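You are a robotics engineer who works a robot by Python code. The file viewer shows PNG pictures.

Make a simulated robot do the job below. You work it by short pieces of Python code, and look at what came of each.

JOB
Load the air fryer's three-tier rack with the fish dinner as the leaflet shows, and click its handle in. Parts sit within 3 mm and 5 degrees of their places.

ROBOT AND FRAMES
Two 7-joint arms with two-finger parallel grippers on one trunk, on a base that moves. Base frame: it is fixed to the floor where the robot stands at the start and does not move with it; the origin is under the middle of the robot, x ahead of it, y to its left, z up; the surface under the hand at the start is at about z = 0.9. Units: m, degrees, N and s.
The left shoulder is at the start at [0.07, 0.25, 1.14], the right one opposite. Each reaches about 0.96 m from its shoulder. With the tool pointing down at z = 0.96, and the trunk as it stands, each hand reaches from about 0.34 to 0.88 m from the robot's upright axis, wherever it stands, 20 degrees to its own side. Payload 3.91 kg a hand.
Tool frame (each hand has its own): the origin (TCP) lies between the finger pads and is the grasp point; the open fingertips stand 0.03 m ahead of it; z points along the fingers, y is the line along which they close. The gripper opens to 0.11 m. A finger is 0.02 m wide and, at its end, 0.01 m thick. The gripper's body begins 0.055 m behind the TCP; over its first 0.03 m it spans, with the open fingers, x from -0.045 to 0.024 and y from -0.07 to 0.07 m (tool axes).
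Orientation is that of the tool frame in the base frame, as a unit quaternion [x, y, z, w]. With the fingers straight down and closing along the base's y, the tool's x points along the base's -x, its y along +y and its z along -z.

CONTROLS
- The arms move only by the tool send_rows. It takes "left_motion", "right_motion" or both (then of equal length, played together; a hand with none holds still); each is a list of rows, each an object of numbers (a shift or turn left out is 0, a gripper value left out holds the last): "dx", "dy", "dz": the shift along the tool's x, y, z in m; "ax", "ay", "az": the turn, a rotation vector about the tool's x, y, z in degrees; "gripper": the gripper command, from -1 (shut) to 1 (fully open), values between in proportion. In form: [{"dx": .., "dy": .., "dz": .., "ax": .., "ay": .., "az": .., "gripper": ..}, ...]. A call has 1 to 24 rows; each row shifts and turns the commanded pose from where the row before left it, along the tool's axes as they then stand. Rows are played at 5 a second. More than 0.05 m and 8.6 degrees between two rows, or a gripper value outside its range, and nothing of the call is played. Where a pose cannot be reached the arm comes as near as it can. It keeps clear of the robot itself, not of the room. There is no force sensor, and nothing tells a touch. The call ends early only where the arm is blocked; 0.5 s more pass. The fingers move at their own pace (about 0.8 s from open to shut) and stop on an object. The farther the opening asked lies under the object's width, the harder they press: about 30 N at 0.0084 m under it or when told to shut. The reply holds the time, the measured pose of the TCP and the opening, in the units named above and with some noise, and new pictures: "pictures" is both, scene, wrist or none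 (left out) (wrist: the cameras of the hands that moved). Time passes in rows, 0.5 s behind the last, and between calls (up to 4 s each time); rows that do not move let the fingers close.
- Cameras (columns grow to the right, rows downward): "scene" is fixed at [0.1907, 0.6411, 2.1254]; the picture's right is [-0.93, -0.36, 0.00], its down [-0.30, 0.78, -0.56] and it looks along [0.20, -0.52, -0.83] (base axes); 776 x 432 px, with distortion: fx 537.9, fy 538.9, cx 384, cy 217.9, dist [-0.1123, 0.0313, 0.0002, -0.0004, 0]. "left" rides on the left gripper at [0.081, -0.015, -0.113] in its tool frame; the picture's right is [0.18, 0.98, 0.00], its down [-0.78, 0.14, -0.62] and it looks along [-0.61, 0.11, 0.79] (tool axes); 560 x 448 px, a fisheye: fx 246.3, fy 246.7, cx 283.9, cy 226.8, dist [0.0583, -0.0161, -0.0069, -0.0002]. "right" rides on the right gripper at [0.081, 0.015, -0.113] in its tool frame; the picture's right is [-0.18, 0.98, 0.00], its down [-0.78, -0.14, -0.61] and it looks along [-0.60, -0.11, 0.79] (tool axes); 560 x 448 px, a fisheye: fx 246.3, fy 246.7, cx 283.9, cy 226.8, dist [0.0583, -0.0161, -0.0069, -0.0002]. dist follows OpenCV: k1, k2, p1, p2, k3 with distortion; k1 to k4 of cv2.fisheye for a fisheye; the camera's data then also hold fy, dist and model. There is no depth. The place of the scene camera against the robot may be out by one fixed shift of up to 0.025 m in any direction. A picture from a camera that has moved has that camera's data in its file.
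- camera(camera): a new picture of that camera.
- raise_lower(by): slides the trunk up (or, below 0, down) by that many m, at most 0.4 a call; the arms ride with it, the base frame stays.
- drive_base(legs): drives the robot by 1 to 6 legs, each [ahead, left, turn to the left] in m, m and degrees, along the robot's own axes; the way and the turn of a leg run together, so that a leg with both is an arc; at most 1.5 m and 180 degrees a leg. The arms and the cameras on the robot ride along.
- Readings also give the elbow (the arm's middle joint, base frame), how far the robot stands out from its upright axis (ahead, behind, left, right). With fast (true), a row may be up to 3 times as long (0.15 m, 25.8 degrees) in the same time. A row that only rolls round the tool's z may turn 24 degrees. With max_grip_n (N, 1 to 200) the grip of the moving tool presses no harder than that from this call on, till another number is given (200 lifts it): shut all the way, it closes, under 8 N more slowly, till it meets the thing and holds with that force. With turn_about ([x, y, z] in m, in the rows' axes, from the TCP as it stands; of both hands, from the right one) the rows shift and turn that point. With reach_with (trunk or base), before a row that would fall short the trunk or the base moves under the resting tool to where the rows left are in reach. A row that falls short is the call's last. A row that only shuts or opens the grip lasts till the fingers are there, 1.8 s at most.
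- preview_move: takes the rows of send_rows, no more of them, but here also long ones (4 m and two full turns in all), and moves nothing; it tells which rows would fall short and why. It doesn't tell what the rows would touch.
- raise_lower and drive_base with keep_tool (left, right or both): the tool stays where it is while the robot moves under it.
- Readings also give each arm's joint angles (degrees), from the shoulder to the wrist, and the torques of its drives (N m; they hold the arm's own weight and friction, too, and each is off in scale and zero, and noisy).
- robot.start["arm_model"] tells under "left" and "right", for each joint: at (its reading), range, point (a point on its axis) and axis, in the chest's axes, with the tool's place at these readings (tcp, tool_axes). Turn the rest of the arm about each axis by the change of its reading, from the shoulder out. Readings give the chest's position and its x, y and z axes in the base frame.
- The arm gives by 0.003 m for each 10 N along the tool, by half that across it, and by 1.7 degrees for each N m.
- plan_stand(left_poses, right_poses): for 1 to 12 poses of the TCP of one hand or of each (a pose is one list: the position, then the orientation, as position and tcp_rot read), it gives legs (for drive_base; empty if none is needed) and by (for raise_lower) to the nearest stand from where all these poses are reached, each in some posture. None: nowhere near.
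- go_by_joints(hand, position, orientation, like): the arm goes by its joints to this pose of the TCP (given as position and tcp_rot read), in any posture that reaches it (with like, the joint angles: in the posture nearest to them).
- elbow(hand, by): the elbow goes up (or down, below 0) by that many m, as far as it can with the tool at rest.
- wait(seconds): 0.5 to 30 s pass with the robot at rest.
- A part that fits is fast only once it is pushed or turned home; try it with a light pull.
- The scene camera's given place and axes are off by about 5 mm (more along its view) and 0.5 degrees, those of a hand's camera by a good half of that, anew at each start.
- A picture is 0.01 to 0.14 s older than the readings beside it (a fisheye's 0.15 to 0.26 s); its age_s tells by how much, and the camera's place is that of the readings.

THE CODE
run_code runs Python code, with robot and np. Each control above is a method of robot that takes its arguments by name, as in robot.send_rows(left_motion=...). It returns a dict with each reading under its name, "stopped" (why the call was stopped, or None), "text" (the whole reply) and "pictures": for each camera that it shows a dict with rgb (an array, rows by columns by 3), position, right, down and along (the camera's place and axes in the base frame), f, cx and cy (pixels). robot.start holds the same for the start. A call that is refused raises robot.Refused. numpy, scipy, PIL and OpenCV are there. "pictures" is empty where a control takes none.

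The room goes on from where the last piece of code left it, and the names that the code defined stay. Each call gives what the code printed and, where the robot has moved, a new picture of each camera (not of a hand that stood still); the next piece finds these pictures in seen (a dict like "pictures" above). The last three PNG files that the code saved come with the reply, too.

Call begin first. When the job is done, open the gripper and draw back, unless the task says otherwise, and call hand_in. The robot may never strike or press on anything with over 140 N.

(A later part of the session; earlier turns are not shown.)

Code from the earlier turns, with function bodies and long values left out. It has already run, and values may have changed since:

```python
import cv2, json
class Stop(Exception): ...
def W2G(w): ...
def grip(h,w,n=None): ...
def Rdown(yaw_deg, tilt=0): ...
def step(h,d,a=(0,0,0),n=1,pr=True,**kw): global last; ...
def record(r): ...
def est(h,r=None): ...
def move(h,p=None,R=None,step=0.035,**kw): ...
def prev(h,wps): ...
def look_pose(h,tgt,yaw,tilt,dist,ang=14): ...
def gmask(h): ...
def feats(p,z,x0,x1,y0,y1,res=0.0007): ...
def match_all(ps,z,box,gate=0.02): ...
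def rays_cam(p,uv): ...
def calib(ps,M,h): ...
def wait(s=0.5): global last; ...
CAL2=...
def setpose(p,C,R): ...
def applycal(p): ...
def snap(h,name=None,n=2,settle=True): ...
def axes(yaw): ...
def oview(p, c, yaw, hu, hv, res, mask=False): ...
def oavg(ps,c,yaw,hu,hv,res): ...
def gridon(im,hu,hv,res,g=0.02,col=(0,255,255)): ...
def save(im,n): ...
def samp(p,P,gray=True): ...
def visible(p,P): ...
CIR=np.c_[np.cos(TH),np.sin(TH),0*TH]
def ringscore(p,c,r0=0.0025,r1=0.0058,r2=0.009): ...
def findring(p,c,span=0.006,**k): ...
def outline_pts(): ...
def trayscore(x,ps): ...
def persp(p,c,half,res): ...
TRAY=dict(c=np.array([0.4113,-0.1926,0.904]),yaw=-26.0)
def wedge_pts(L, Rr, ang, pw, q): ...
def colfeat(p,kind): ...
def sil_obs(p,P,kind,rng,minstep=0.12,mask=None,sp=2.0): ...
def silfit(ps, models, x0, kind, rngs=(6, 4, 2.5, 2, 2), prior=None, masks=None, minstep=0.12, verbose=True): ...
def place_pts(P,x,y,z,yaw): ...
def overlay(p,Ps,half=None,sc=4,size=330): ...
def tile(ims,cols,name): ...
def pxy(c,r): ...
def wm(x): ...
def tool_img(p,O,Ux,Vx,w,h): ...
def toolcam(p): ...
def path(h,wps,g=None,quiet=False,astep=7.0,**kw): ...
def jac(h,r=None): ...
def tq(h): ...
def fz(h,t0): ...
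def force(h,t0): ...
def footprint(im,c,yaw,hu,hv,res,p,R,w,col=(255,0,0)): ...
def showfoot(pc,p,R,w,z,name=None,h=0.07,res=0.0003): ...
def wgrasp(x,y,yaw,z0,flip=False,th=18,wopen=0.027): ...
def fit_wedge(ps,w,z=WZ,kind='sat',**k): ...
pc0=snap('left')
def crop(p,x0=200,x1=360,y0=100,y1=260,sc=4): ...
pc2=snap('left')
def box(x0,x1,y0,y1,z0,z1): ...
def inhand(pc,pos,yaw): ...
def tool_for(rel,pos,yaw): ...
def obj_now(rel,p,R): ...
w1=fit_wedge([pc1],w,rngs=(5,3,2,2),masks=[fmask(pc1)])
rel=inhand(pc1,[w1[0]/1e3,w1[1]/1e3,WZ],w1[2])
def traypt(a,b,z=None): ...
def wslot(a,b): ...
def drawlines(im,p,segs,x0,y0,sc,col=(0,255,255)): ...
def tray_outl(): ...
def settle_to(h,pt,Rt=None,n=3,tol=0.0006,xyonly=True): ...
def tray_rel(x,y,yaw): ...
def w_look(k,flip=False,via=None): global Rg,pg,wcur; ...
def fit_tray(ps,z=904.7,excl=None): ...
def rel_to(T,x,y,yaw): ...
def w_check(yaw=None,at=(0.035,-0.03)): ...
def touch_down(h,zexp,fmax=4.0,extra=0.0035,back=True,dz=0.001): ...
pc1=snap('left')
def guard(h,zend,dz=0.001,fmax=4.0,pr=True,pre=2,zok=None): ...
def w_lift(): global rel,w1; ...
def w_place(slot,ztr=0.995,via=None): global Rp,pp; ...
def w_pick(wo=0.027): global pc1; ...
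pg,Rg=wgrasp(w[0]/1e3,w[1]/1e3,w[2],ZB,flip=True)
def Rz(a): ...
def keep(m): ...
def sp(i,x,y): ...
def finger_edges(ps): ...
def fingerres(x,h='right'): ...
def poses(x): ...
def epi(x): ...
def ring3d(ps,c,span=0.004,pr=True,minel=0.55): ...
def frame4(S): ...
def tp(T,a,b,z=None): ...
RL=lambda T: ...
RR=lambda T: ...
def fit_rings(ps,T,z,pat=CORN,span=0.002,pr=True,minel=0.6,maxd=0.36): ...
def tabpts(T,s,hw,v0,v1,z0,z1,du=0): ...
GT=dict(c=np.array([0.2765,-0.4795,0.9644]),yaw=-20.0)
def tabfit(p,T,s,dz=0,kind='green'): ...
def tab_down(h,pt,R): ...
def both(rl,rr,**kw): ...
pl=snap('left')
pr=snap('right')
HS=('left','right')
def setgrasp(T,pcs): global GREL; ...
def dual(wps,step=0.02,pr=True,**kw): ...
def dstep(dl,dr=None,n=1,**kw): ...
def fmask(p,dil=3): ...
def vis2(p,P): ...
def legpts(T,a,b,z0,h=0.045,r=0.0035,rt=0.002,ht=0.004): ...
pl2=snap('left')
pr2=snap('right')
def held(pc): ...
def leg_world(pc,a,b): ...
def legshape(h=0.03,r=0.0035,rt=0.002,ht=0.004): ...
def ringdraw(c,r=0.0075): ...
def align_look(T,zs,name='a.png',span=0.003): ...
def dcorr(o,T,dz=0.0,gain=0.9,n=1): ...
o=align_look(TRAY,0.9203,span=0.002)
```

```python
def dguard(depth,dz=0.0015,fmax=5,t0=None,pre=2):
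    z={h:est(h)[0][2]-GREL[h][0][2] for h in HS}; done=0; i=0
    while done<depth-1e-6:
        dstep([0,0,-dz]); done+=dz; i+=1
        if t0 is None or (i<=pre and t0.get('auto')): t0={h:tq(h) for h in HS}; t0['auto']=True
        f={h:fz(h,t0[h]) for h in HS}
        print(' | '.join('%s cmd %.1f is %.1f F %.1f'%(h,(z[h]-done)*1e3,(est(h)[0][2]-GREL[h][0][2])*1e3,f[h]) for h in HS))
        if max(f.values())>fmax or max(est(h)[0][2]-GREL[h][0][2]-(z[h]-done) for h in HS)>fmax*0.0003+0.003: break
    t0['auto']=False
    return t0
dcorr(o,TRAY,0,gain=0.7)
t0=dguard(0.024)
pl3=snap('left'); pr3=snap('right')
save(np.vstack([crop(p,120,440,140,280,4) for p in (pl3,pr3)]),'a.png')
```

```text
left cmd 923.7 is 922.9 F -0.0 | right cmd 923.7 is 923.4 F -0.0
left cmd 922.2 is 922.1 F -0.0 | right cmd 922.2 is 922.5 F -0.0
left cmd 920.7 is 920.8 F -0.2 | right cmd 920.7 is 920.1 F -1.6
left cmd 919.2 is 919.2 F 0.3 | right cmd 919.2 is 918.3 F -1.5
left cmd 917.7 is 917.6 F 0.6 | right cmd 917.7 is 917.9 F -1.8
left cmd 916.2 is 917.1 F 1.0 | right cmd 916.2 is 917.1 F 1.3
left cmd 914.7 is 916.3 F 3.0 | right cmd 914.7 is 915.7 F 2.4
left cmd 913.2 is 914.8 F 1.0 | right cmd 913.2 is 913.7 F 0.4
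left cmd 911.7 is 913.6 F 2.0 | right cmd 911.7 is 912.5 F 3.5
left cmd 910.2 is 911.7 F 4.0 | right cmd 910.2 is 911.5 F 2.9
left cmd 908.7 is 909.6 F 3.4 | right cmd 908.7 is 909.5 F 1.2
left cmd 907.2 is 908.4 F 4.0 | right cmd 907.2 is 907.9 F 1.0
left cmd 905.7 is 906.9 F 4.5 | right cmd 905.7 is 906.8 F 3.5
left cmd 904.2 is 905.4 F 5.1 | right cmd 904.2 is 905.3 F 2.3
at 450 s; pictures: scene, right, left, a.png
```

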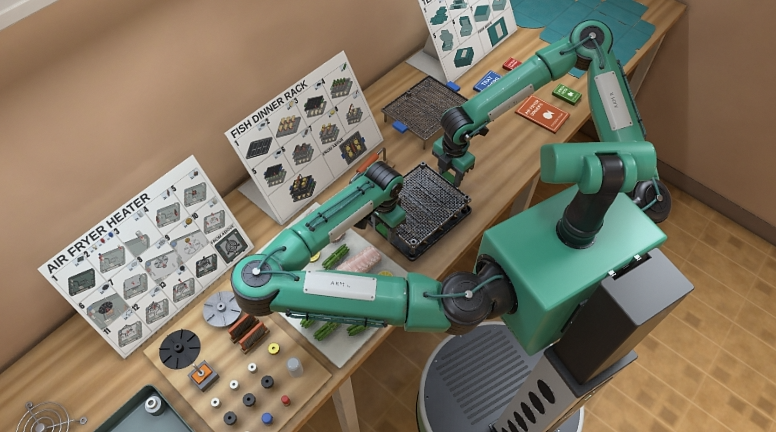

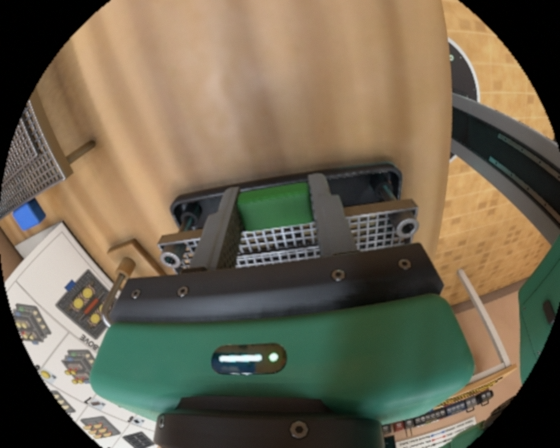

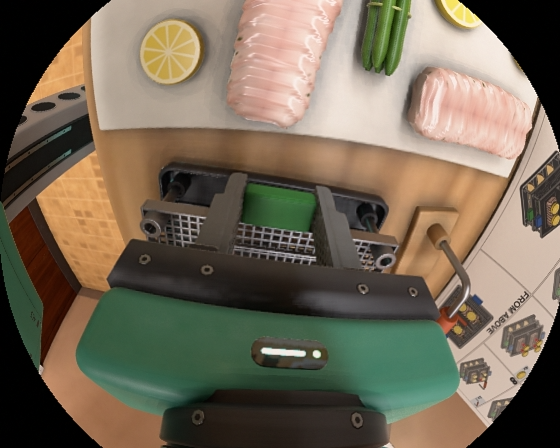

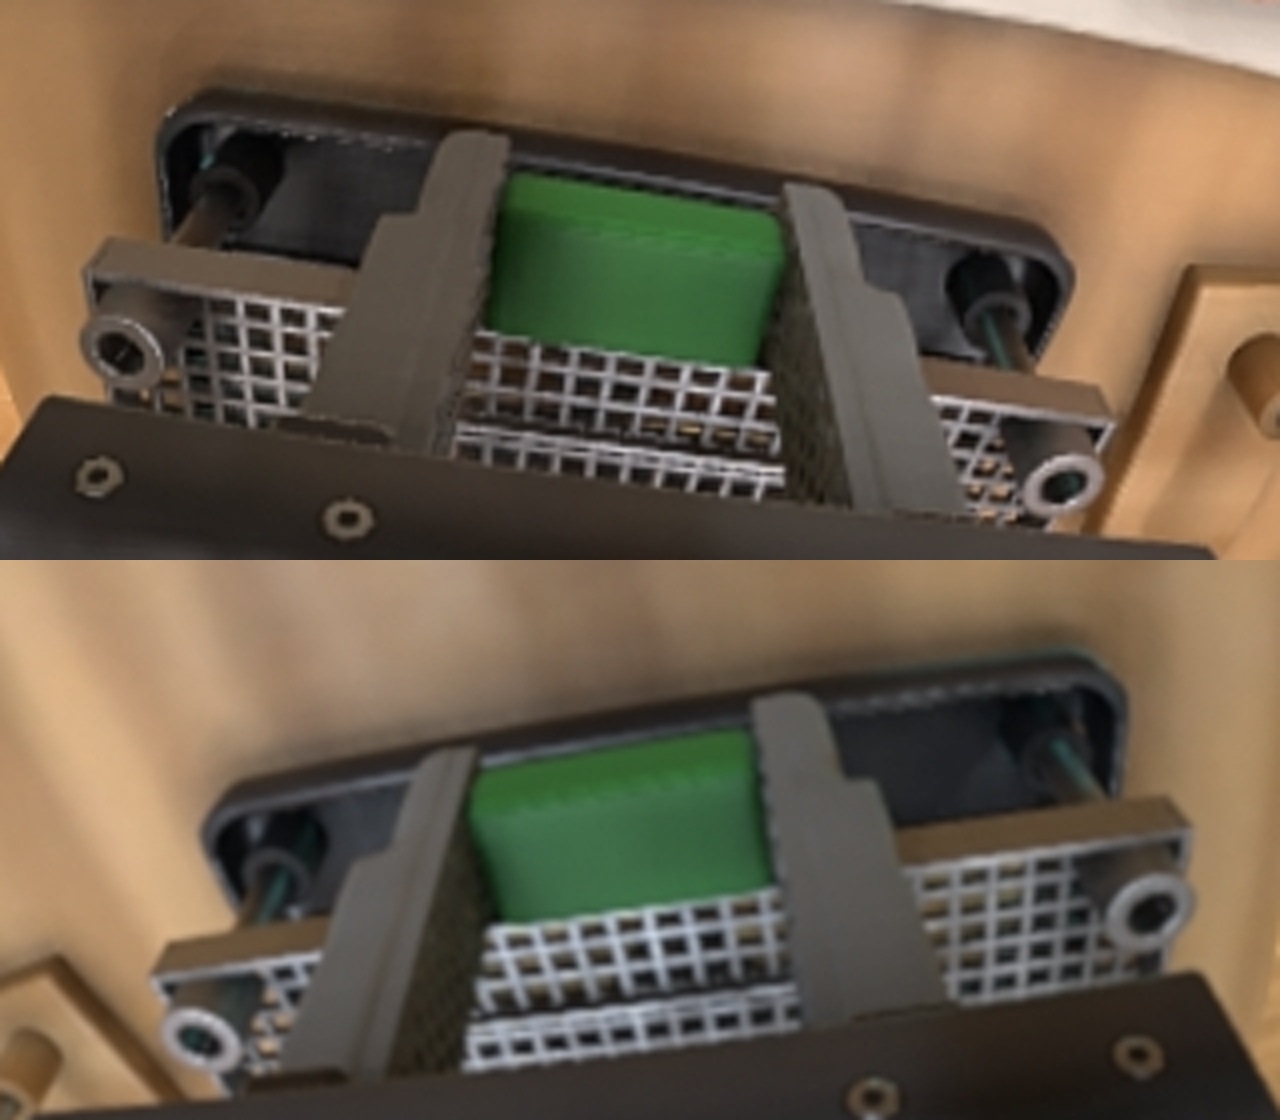

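```python
t0=dguard(0.006,dz=0.001,fmax=12,t0=t0)
pl4=snap('left'); pr4=snap('right'); print(held(pl4)[0],held(pr4)[0])
save(np.vstack([crop(p,120,440,140,280,4) for p in (pl4,pr4)]),'a.png')
```

```text
left cmd 903.9 is 904.2 F 5.5 | right cmd 903.9 is 904.7 F 3.1
left cmd 902.9 is 904.2 F 6.8 | right cmd 902.9 is 904.8 F 7.0
left cmd 901.9 is 904.4 F 9.2 | right cmd 901.9 is 905.0 F 9.4
left cmd 900.9 is 903.4 F 12.0 | right cmd 900.9 is 903.8 F 11.4
left cmd 899.9 is 904.0 F 13.1 | right cmd 899.9 is 904.4 F 14.5
[ 0.41119464 -0.19345899  0.90466647] [ 0.41146439 -0.19285696  0.90418658]
at 453 s; pictures: scene, a.png
```

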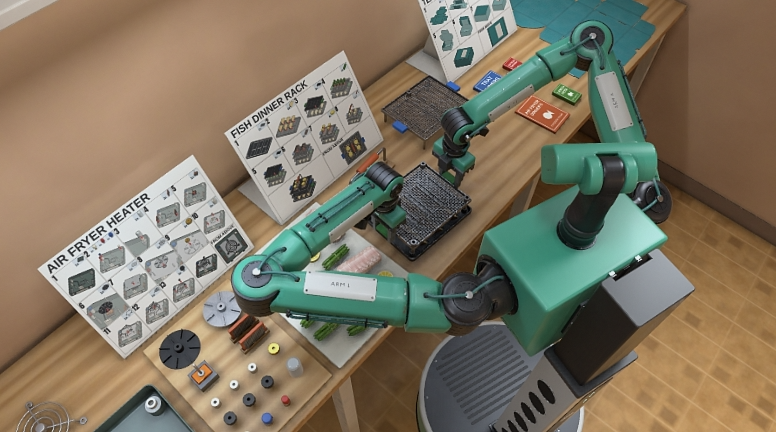

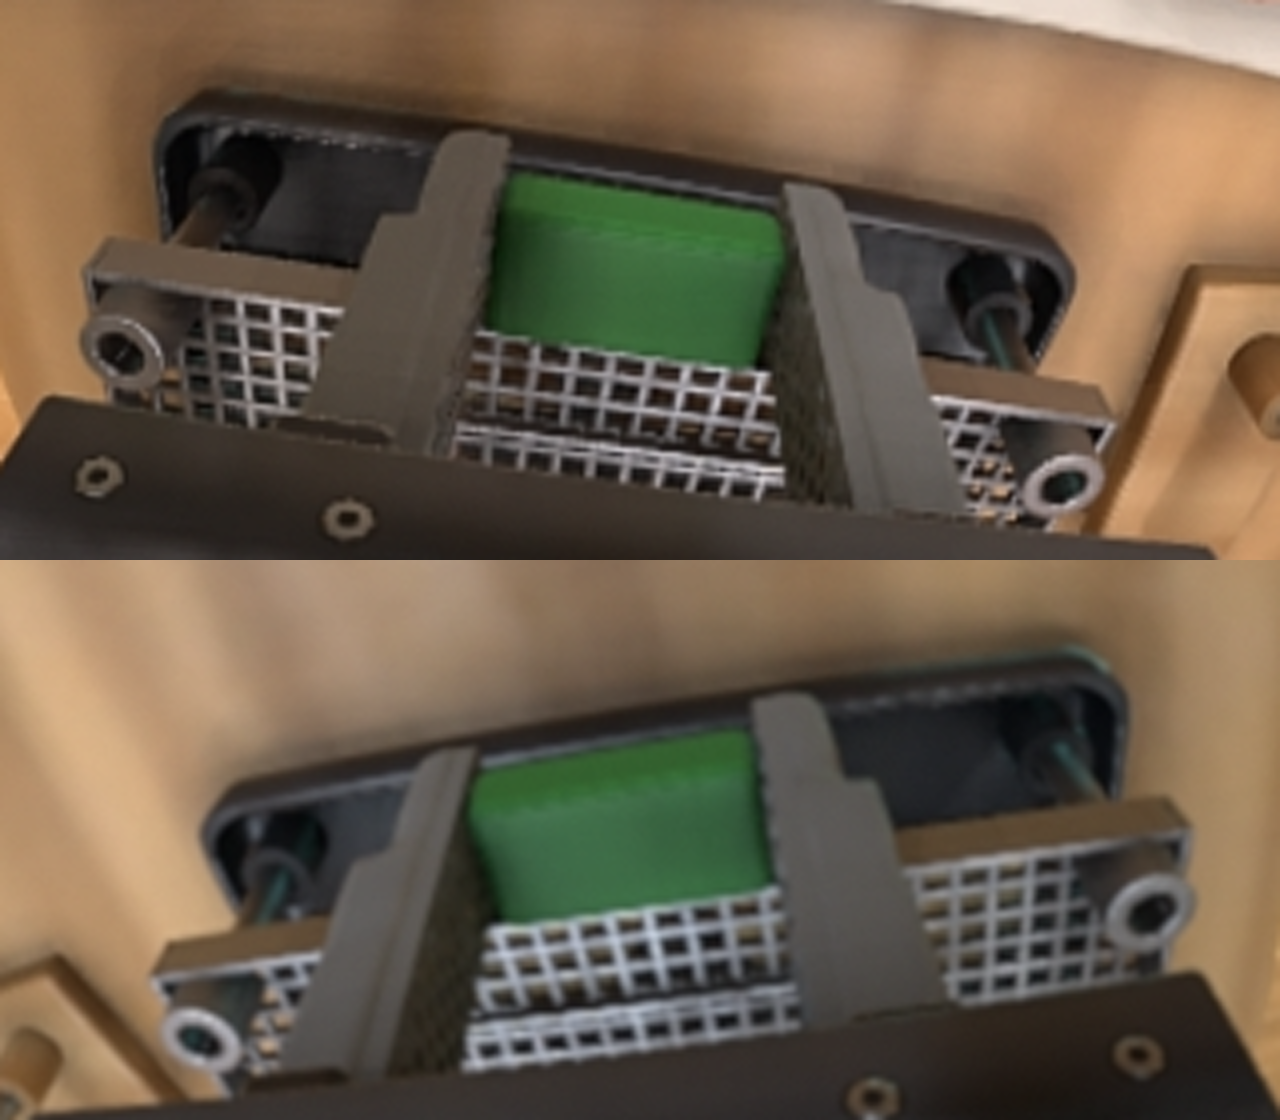

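```python
dstep([0,0,0.0035],n=2); print({h:round(fz(h,t0[h]),1) for h in HS})
both([dict(gripper=W2G(0.066))],[dict(gripper=W2G(0.066))])
dstep([0,0,0.07],n=5)
path('right',[(tp(TRAY,0,-0.14,1.10),None),([0.25,-0.58,1.10],RR(GT))])
V2=[]
for tgt,yaw,tilt,dist in ((tp(TRAY,0,0.03,0.955),-116,0,0.27),(tp(TRAY,0,0.0,0.955),-70,-5,0.26),(tp(TRAY,-0.0,0,0.955),-26,0,0.26),(tp(TRAY,0,-0.03,0.955),10,0,0.26)):
    p,R=look_pose('left',tgt,yaw,tilt,dist,ang=10)
    if 'every row' not in prev('left',[(p,R)])['text']: continue
    move('left',p,R,g=1); V2.append(snap('left'))
G2=fit_rings(V2,TRAY,0.9686)
save(gridon(oavg(V2,tp(G2,0,0,0.954),G2['yaw'],0.11,0.14,0.00022),0.11,0.14,0.00022),'a.png')
```

```text
{'left': 3.4, 'right': 7.2}
right pos [ 0.2499 -0.5788  1.0999] err [-0.1  1.2 -0.1] rot [-0.1 -0.1 -0.4] w 0.0658 J [125.6, 50.3, -115.1, 103.2, -68.2, 88.3, 118.1]
every row is in reach
left pos [ 0.423  -0.2024  1.1091] err [-0.5  0.5  1.2] rot [ 0.1 -0.2  0.3] w 0.1101 J [112.1, 37.3, -90.1, 118.0, 111.3, -93.5, 5.3]
every row is in reach
left pos [ 0.4415 -0.2325  1.0935] err [-0.9  0.2 -0.9] rot [-0.2 -0.1 -0.1] w 0.1101 J [114.2, 32.8, -96.5, 109.5, 114.6, -92.9, 45.1]
every row is in reach
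left pos [ 0.4514 -0.1952  1.0973] err [ 0.7 -0.4 -0.8] rot [-0.2 -0.2 -0.1] w 0.1101 J [120.3, 39.7, -101.6, 116.9, 114.0, -87.1, 88.1]
every row is in reach
left pos [ 0.4317 -0.1991  1.0978] err [ 0.2 -0.5 -0.3] rot [ 0.4 -0.1 -0. ] w 0.1101 J [125.3, 36.8, -106.3, 117.9, 117.4, -83.1, 125.0]
[ 411.16 -192.63  -25.8 ] {(0, 0): (0.5, 0.1), (0, 1): (0.1, -0.5), (0, 3): (-0.3, 0.2), (1, 0): (-0.0, 0.7), (1, 1): (-0.3, 0.6), (1, 2): (0.1, 0.7), (2, 0): (0.1, -0.1), (2, 1): (0.1, -0.5), (2, 2): (-0.2, -0.5), (2, 3): (0.0, 0.0), (3, 0): (-0.1, -0.5), (3, 1): (-0.1, -0.4), (3, 3): (-0.0, -0.1)}
at 470 s; pictures: scene, right, left, a.png
```

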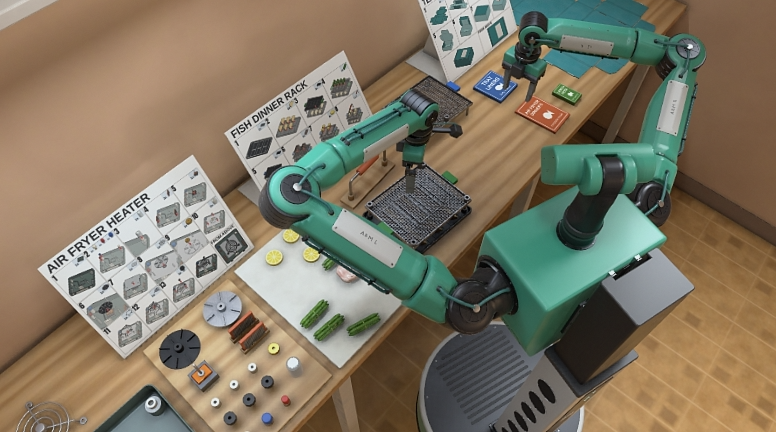

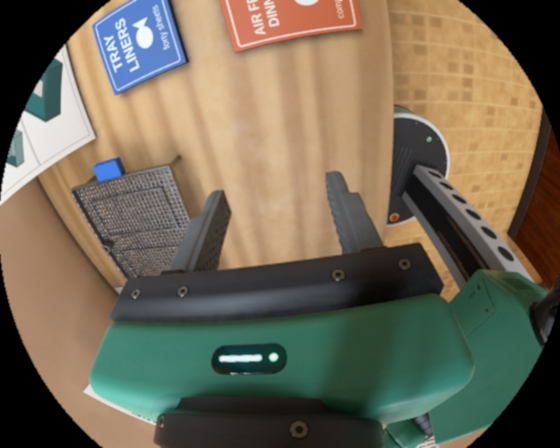

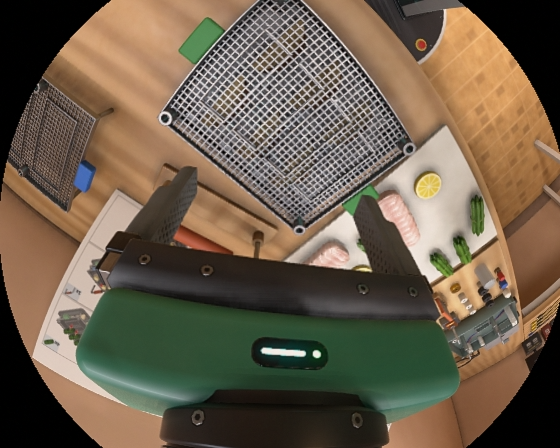

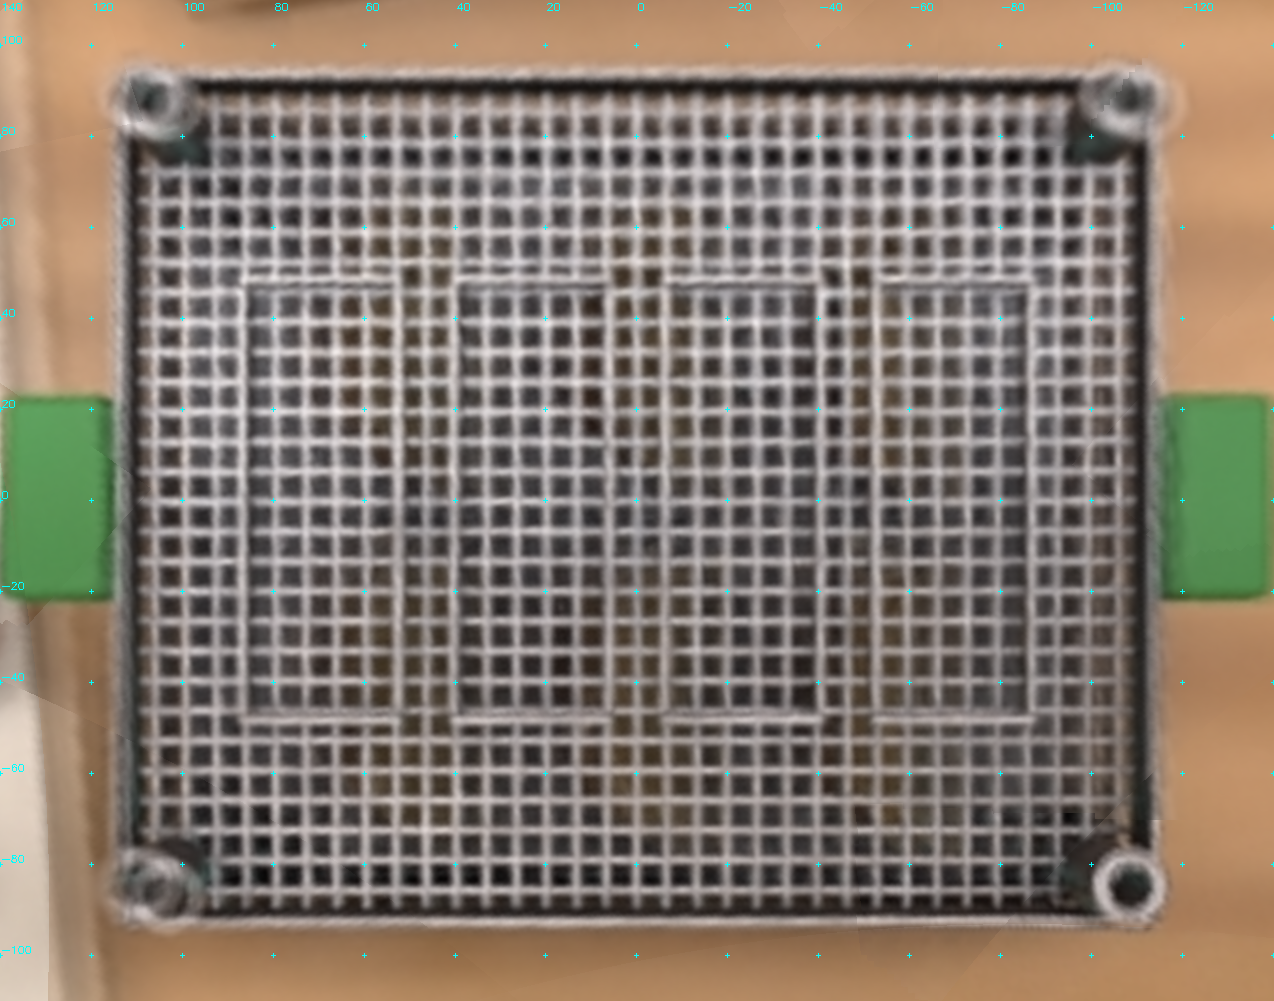

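```python
B0=[(0.567,0.018,-112),(0.545,0.188,-106),(0.500,0.205,-115),(0.422,0.175,-130)]
ims=[persp(p,[b[0],b[1],0.921],0.055,0.00033) for b,idx in ((B0[0],(1,2,4,8)),(B0[2],(0,1,6,7)),(B0[3],(0,2,6,7))) for p in [CAL2[i] for i in idx]]
tile(ims,4,'a.png')
tile([gridon(oview(CAL2[i],[b[0],b[1],0.925],b[2],0.055,0.035,0.0002),0.055,0.035,0.0002,0.01,(0,0,255)) for b,i in zip(B0,(1,1,1,6))],4,'b.png')
```

```text
at 470 s; pictures: a.png, b.png
```

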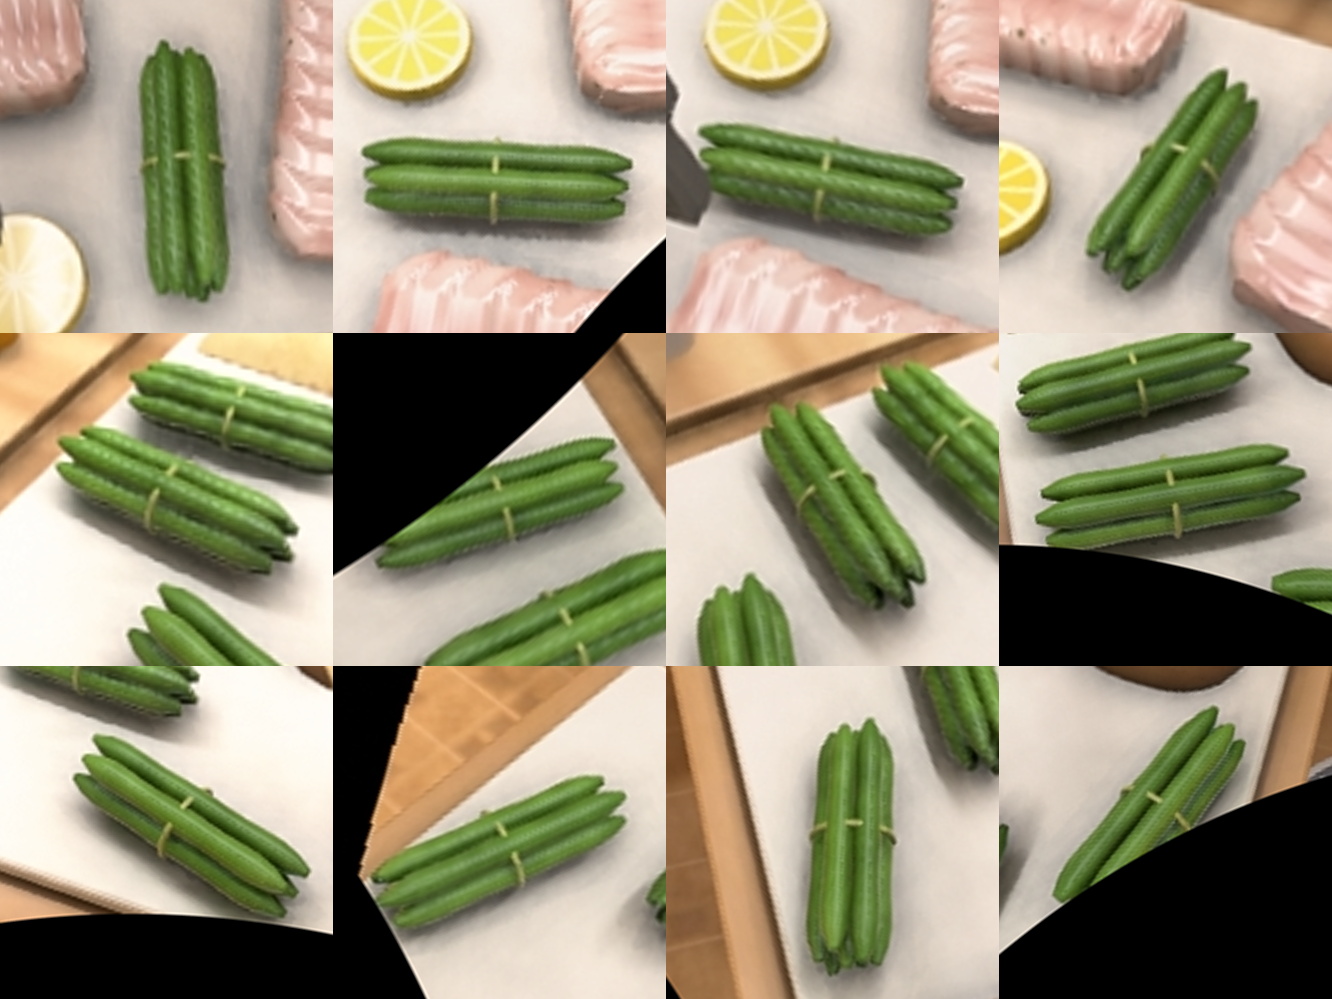

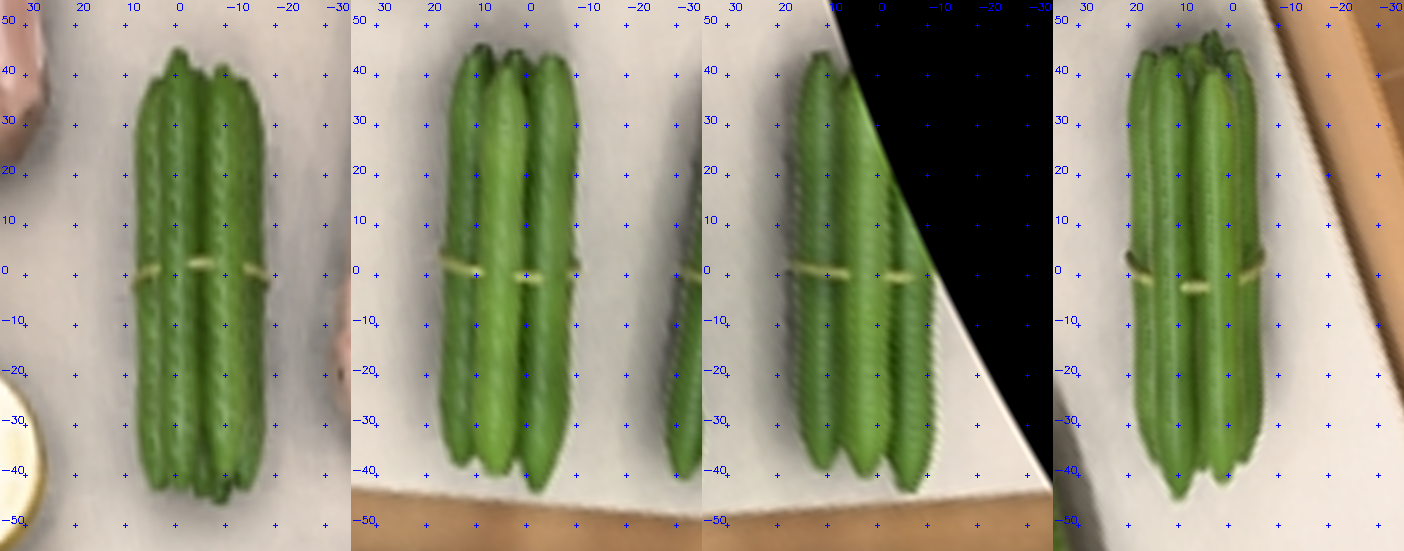

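```python
def bean_pts(hl,rr,rb,tl=0.010):
    P=[]; zc=rr*np.sin(np.pi/3)+rb; th=np.linspace(0,2*np.pi,12,endpoint=False)
    for a in np.arange(6)*np.pi/3:
        for xx,r in ((hl,0.3*rb),(hl-0.4*tl,0.75*rb),(hl-tl,rb)):
            for s in (1,-1): P.append(np.c_[np.full(12,s*xx),rr*np.cos(a)+r*np.cos(th),zc+rr*np.sin(a)+r*np.sin(th)])
    P=np.vstack(P); return P
Bi=np.array([[b[0]*1e3+axes(b[2])[1][0]*d,b[1]*1e3+axes(b[2])[1][1]*d,b[2]] for b,d in zip(B0,(-4,4,3,7))])
def bm(x):
    P=bean_pts(x[0]/1e3,x[1]/1e3,x[2]/1e3)
    return [place_pts(P,w[0]/1e3,w[1]/1e3,x[3]/1e3,w[2]) for w in x[4:].reshape(-1,3)]
xb=silfit(CAL2[:10],bm,np.r_[43,8.6,4.3,910.5,Bi.ravel()],'green',rngs=(5,3,2,2)); print(np.round(xb[:4],2)); BEAN=xb[4:].reshape(-1,3).copy(); print(np.round(BEAN,1))
BP=bean_pts(*(xb[:3]/1e3)); BZ=xb[3]/1e3; BH=BP[:,2].max(); print(BH,BP[:,1].max())
def tie_off(p,w,z):
    u,v=axes(w[2]); t=np.arange(-0.008,0.008,0.00025); out=[]
    for yy,zz in ((0,BH-0.0005),):
        P=np.array([w[0]/1e3,w[1]/1e3,z+zz])+t[:,None,None]*u+(np.linspace(-0.0015,0.0015,5)+yy)[None,:,None]*v
        c=samp(p,P,False).mean(1)[:,0]; c=c-np.median(c); 
        if c.max()<12: return np.nan
        c=np.clip(c-0.4*c.max(),0,None); out.append((c*t).sum()/c.sum())
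    return out[0]*1e3
for w in BEAN: print(np.round([tie_off(p,w,BZ) if visible(p,np.array([[w[0]/1e3,w[1]/1e3,0.933]])) else np.nan for p in CAL2[:10]],1))
Ps=bm(xb)
tile([overlay(CAL2[i],[Ps[k]]) for k,i in ((0,1),(0,2),(1,0),(1,1),(2,0),(2,6),(3,0),(3,6))],4,'a.png')
```

```text
n 2865 med px 0.25
[ 40.27   8.84   3.64 911.36]
[[ 562.7   20.8 -111.8]
 [ 547.1  185.3 -108. ]
 [ 500.3  203.2 -114.9]
 [ 425.1  168.3 -128.7]]
0.02260546912870048 0.012487710507675907
[ 0.4  0.1 -0.2 -0.6 -0.2  nan  0.1  0.3  0.5 -0.3]
[-0.4 -0.  -0.7 -2.5  nan  nan -0.8 -0.1  nan  nan]
[-0.7 -0.1 -0.8  nan  nan  nan -0.9 -0.1  nan  nan]
[-0.8  nan -0.6 -1.  -0.7 -0.7 -0.8 -0.1  0.3  nan]
at 470 s; pictures: a.png
```

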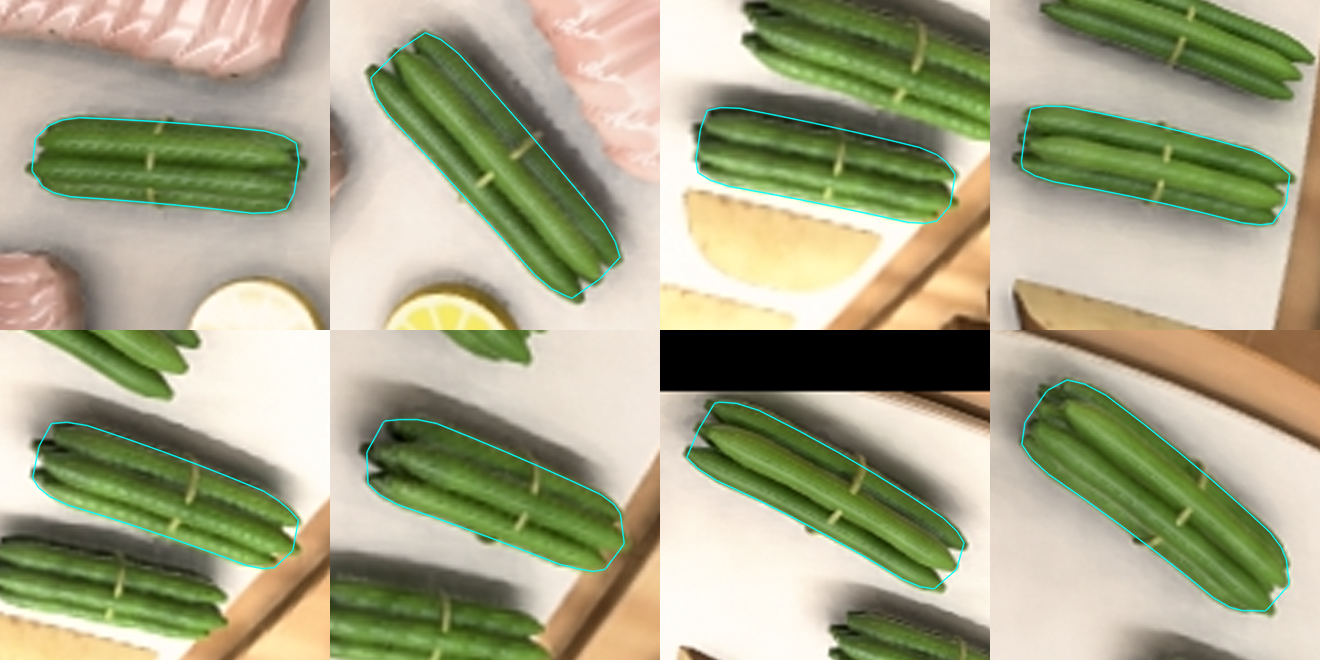

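```python
move('left',[0.50,-0.10,1.08],Rdown(-50))
last=robot.raise_lower(by=0.15); record(last); print(last['text'])
for w in BEAN:
    prev('left',[([0.52,0.0,1.05],Rdown(-80)),([w[0]/1e3,w[1]/1e3,1.05],Rdown(w[2])),([w[0]/1e3,w[1]/1e3,0.9445],Rdown(w[2]))])
```

```text
left pos [ 0.5002 -0.0992  1.0802] err [0.2 0.8 0.2] rot [-0.2  0.2  0.1] w 0.1101 J [120.4, 56.7, -102.7, 124.1, 110.7, -91.4, 55.9]
time_s: 475.4
left_position: [0.5013, -0.1006, 1.2297]
left_tcp_rot: [0.421, 0.907, -0.002, -0.001]
left_gripper_width: 0.1101
left_joint angles: [120.2, 56.6, -102.7, 124.2, 110.6, -91.2, 56.1]
left_joint torques: [17.1, -2.59, 7.79, -2.49, -0.05, -0.23, 0.17]
left_elbow: [0.578, 0.266, 1.4051]
right_position: [0.2494, -0.579, 1.2495]
right_tcp_rot: [-0.571, 0.821, -0.001, 0.0]
right_gripper_width: 0.0658
right_joint angles: [126.1, 50.2, -115.0, 102.9, -67.7, 88.7, 118.0]
right_joint torques: [20.28, -6.21, 9.71, -3.89, -0.02, 0.21, 0.0]
right_elbow: [-0.1235, -0.6064, 1.4413]
trunk travel left (down, up): [-0.725, 0.215]
robot x, y, heading: [-0.0011, 0.0023, -39.8]
stands out: [0.623, 0.29, 0.647, 0.629]
chest position: [0.0033, -0.0034, 1.2893]
chest axes: [[0.7683, -0.64, -0.0037], [0.64, 0.7683, 0.0001], [0.0028, -0.0024, 1.0]]
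every row is in reach
every row is in reach
every row is in reach
left hand would fall short: row 2, 3 (row 2: joint 4 at its end (1 is at the shoulder); short by 0.109 m and 27.0 degrees; the last pose is in reach with the trunk moved by 0.05 m; with reach_with the robot looks for a place from which the rows are in reach)
at 475 s; pictures: scene, right, left
```

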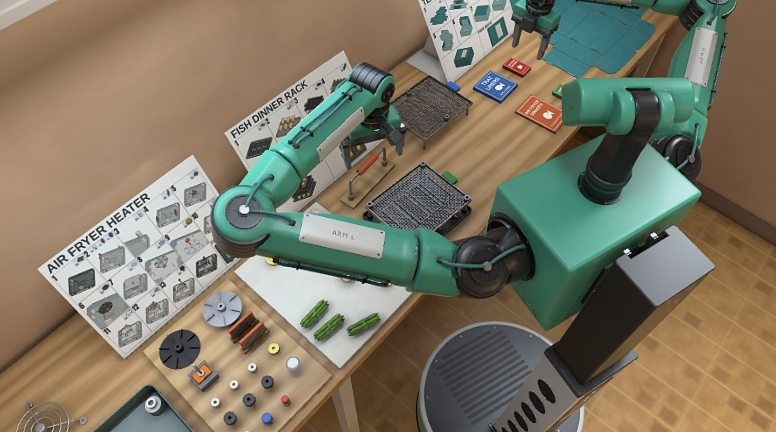

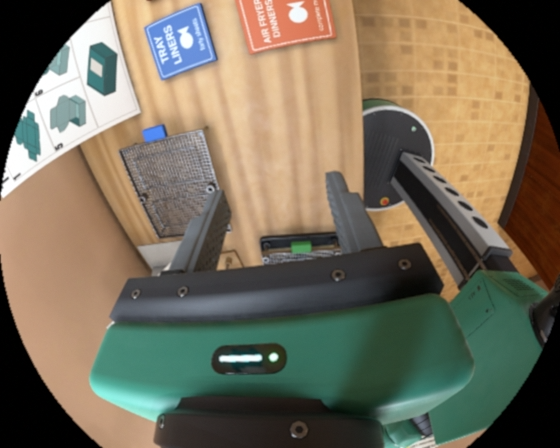

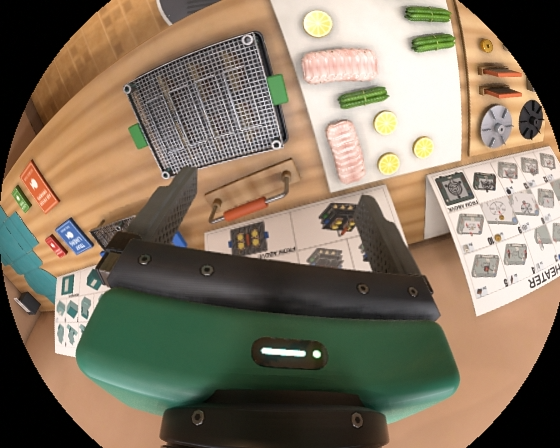

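```python
move('right',[0.04,-0.58,1.25],Rdown(50))
last=robot.drive_base(legs=[[0,0,30]]); print(last['robot x, y, heading'],last['stopped'])
last=robot.raise_lower(by=-0.12); HIST={'left':[],'right':[]}; record(last); print(last['left_position'],last['right_position'],last['left_elbow'])
V3=[]
for tgt,yaw,tilt,dist in ((tp(TRAY,0,0.03,0.955),-26,0,0.28),(tp(TRAY,0,0.0,0.955),-70,0,0.27)):
    p,R=look_pose('left',tgt,yaw,tilt,dist,ang=10)
    if 'every row' not in prev('left',[(p,R)])['text']: continue
    move('left',p,R,g=1); V3.append(snap('left'))
G3=fit_rings(V3,G2,0.9686,span=0.004)
for w in BEAN:
    prev('left',[([0.52,0.0,1.05],Rdown(-80)),([w[0]/1e3,w[1]/1e3,1.05],Rdown(w[2])),([w[0]/1e3,w[1]/1e3,0.9445],Rdown(w[2]))])
```

```text
right pos [ 0.0399 -0.5796  1.2499] err [-0.1  0.4 -0.1] rot [-0.3  0.1  0.4] w 0.0658 J [138.6, 82.5, -115.6, 123.9, -72.6, 105.4, 132.1]
[-0.0016, -0.002, -9.7] None
[0.4826, 0.1631, 1.11] [0.3245, -0.4819, 1.1309] [0.3712, 0.5162, 1.2868]
every row is in reach
left pos [ 0.4606 -0.1656  1.1197] err [-0.1  0.7  2. ] rot [-0.1  0.   0.1] w 0.1101 J [115.2, 7.8, -97.1, 96.2, 114.4, -84.1, 69.5]
every row is in reach
left pos [ 0.4387 -0.2199  1.1065] err [ 1.  -0.4 -1.4] rot [-0.1  0.1 -0.2] w 0.1101 J [110.3, 0.2, -92.7, 91.1, 110.2, -86.9, 29.4]
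[ 411.06 -194.11  -25.72] {(0, 0): (0.1, 0.2), (0, 1): (-0.6, -0.9), (0, 2): (-0.7, -0.1), (0, 3): (-0.4, 0.9), (1, 0): (1.1, 0.1), (1, 1): (0.4, -0.6), (1, 2): (0.3, -0.0)}
every row is in reach
every row is in reach
every row is in reach
every row is in reach
at 488 s; pictures: scene, right, left
```

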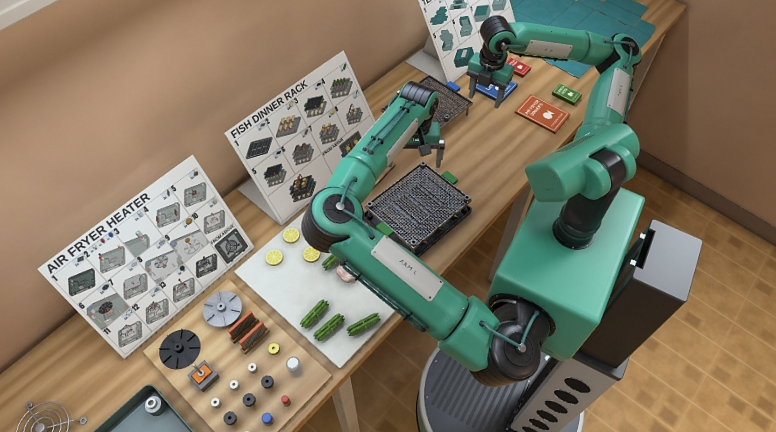

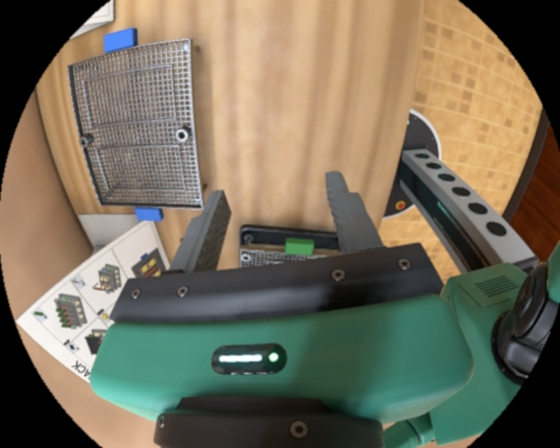

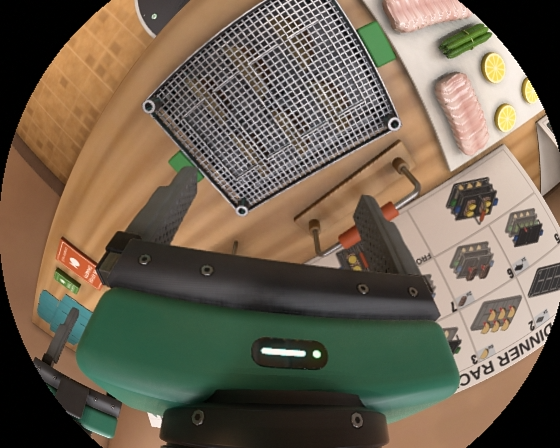

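```python
def fit_obj(ps,P,w,z,kind,rngs=(6,4,2,2),**k):
    return silfit(ps,lambda x:[place_pts(P,x[0]/1e3,x[1]/1e3,z,x[2])],w,kind,rngs=rngs,masks=[fmask(p) for p in ps],**k)
def o_look(P,w,z,kind,gz,wo,gyaw=None,hover=0.075,ztr=1.06,via=None,zf=0.922):
    global pg,Rg,wcur,OB
    OB=dict(P=P,z=z,kind=kind,wo=wo)
    gy=w[2] if gyaw is None else gyaw
    Rg=Rdown(gy); pg=np.array([w[0]/1e3,w[1]/1e3,gz]); p0,R0=est('left')
    back=-axes(gy)[0]*0.0
    path('left',[([p0[0],p0[1],max(p0[2],ztr)],None)]+(via or [])+[([pg[0],pg[1],ztr],Rg),(pg+[0,0,hover],Rg,0.02)],g=1)
    pc=snap('left'); wcur=fit_obj([pc],P,w,z,kind); print(np.round(wcur,1),np.round(w,1))
    if gyaw is None: Rg=Rdown(wcur[2])
    else: Rg=Rdown(gyaw+wcur[2]-w[2])
    pg=np.array([wcur[0]/1e3,wcur[1]/1e3,gz])
    tile([overlay(pc,[place_pts(P,wcur[0]/1e3,wcur[1]/1e3,z,wcur[2])],size=470),cv2.resize(showfoot(pc,pg,Rg,wo,zf),(470,470))],2,'a.png')
    return pc
def o_down(top):
    grip('left',OB['wo'],200)
    move('left',[pg[0],pg[1],top+0.03+0.012],Rg,step=0.012,quiet=True)
    settle_to('left',pg,Rg,n=2,tol=0.001)
    f=guard('left',pg[2],dz=0.004,fmax=3)
    if f>3: raise Stop()
    settle_to('left',pg,Rg,n=2,tol=0.0008,xyonly=False)
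def o_close(fn,wmin,wmax):
    global pc0,pc1,w1,rel
    pc0=snap('left')
    grip('left',0,fn); pc1=snap('left')
    if not wmin<last['left_gripper_width']<wmax: print('odd width'); raise Stop()
    w1=fit_obj([pc1],OB['P'],wcur,OB['z'],OB['kind'],rngs=(4,3,2,2)); print(np.round(w1,1))
    rel=inhand(pc1,[w1[0]/1e3,w1[1]/1e3,OB['z']],w1[2]); print('in hand',np.round(rel[0]*1e3,1),np.round(rel[1].as_euler('xyz',degrees=True),1))
def o_lift():
    global pc2
    step('left',[0,0,0.012],n=3,pr=False); pc2=snap('left'); print(last['left_gripper_width'])
    po,Ro=obj_now(rel,pc2['tcp'],pc2['rot'])
    tile([overlay(pc1,[place_pts(OB['P'],w1[0]/1e3,w1[1]/1e3,OB['z'],w1[2])],size=450),overlay(pc2,[Ro.apply(OB['P'])+po],size=450)],2,'b.png')
pc=o_look(BP,BEAN[3],BZ,'green',0.9445,0.036,via=[([0.46,0.0,1.08],Rdown(-100))])
```

```text
left pos [0.4245 0.1698 1.0207] err [-0.6  1.5  1.2] rot [ 0.4 -0.1 -0.1] w 0.1101 J [101.2, 61.5, -94.5, 137.2, 97.2, -90.1, -43.5]
n 115 med px 0.22
[ 425.4  168.2 -128.6] [ 425.1  168.3 -128.7]
at 492 s; pictures: scene, left, a.png
```

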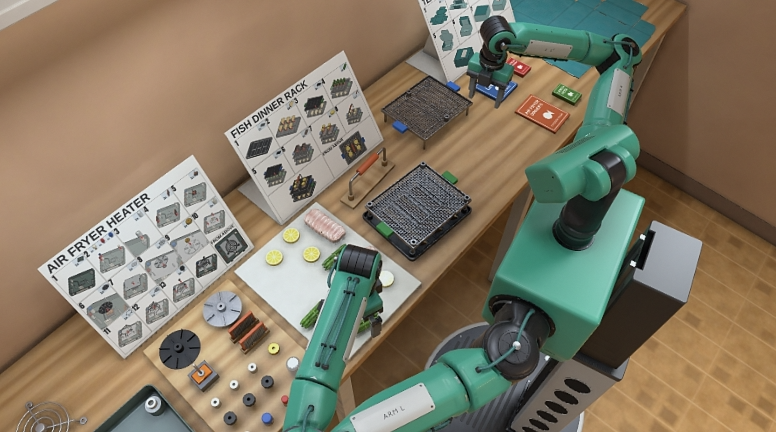

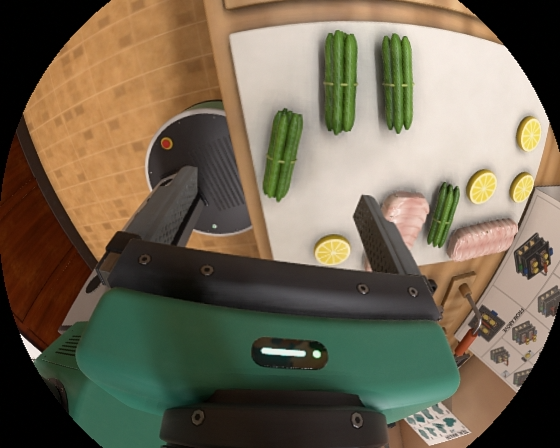

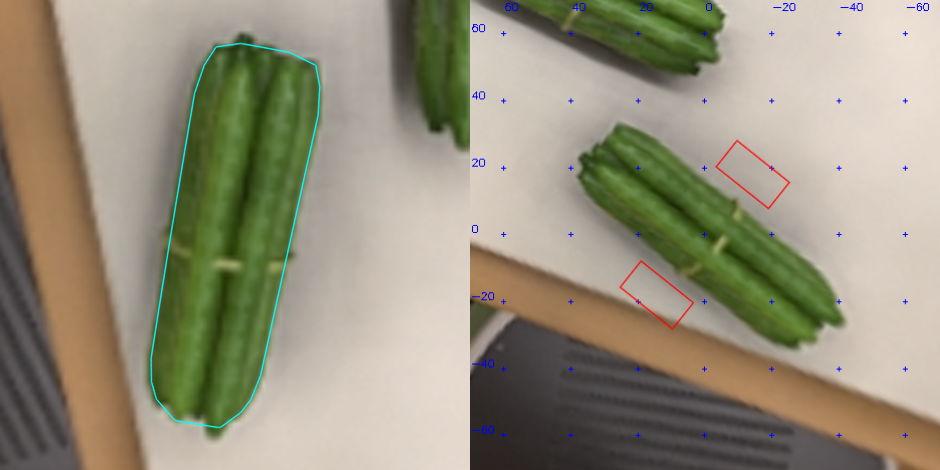

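```python
o_down(0.935); o_close(6,0.019,0.029); o_lift()
print(tie_off(pc1,w1,BZ))
save(np.hstack([crop(p,sc=3) for p in (pc0,pc1,pc2)]),'c.png')
```

```text
left width 0.0358
guard 972.4/973.2:0.0 968.4/969.5:0.0 964.4/964.6:0.6 960.4/960.8:-0.1 956.4/957.2:-0.2 952.4/952.7:-0.4 948.4/948.5:0.2 944.5/944.9:0.1
left width 0.0257
n 91 med px 0.18
[ 425.7  168.8 -128.5]
in hand [-0.   0.2 33.1] [-179.9   -0.2  180. ]
0.0257
0.6822069915282022
at 506 s; pictures: scene, left, b.png, c.png
```

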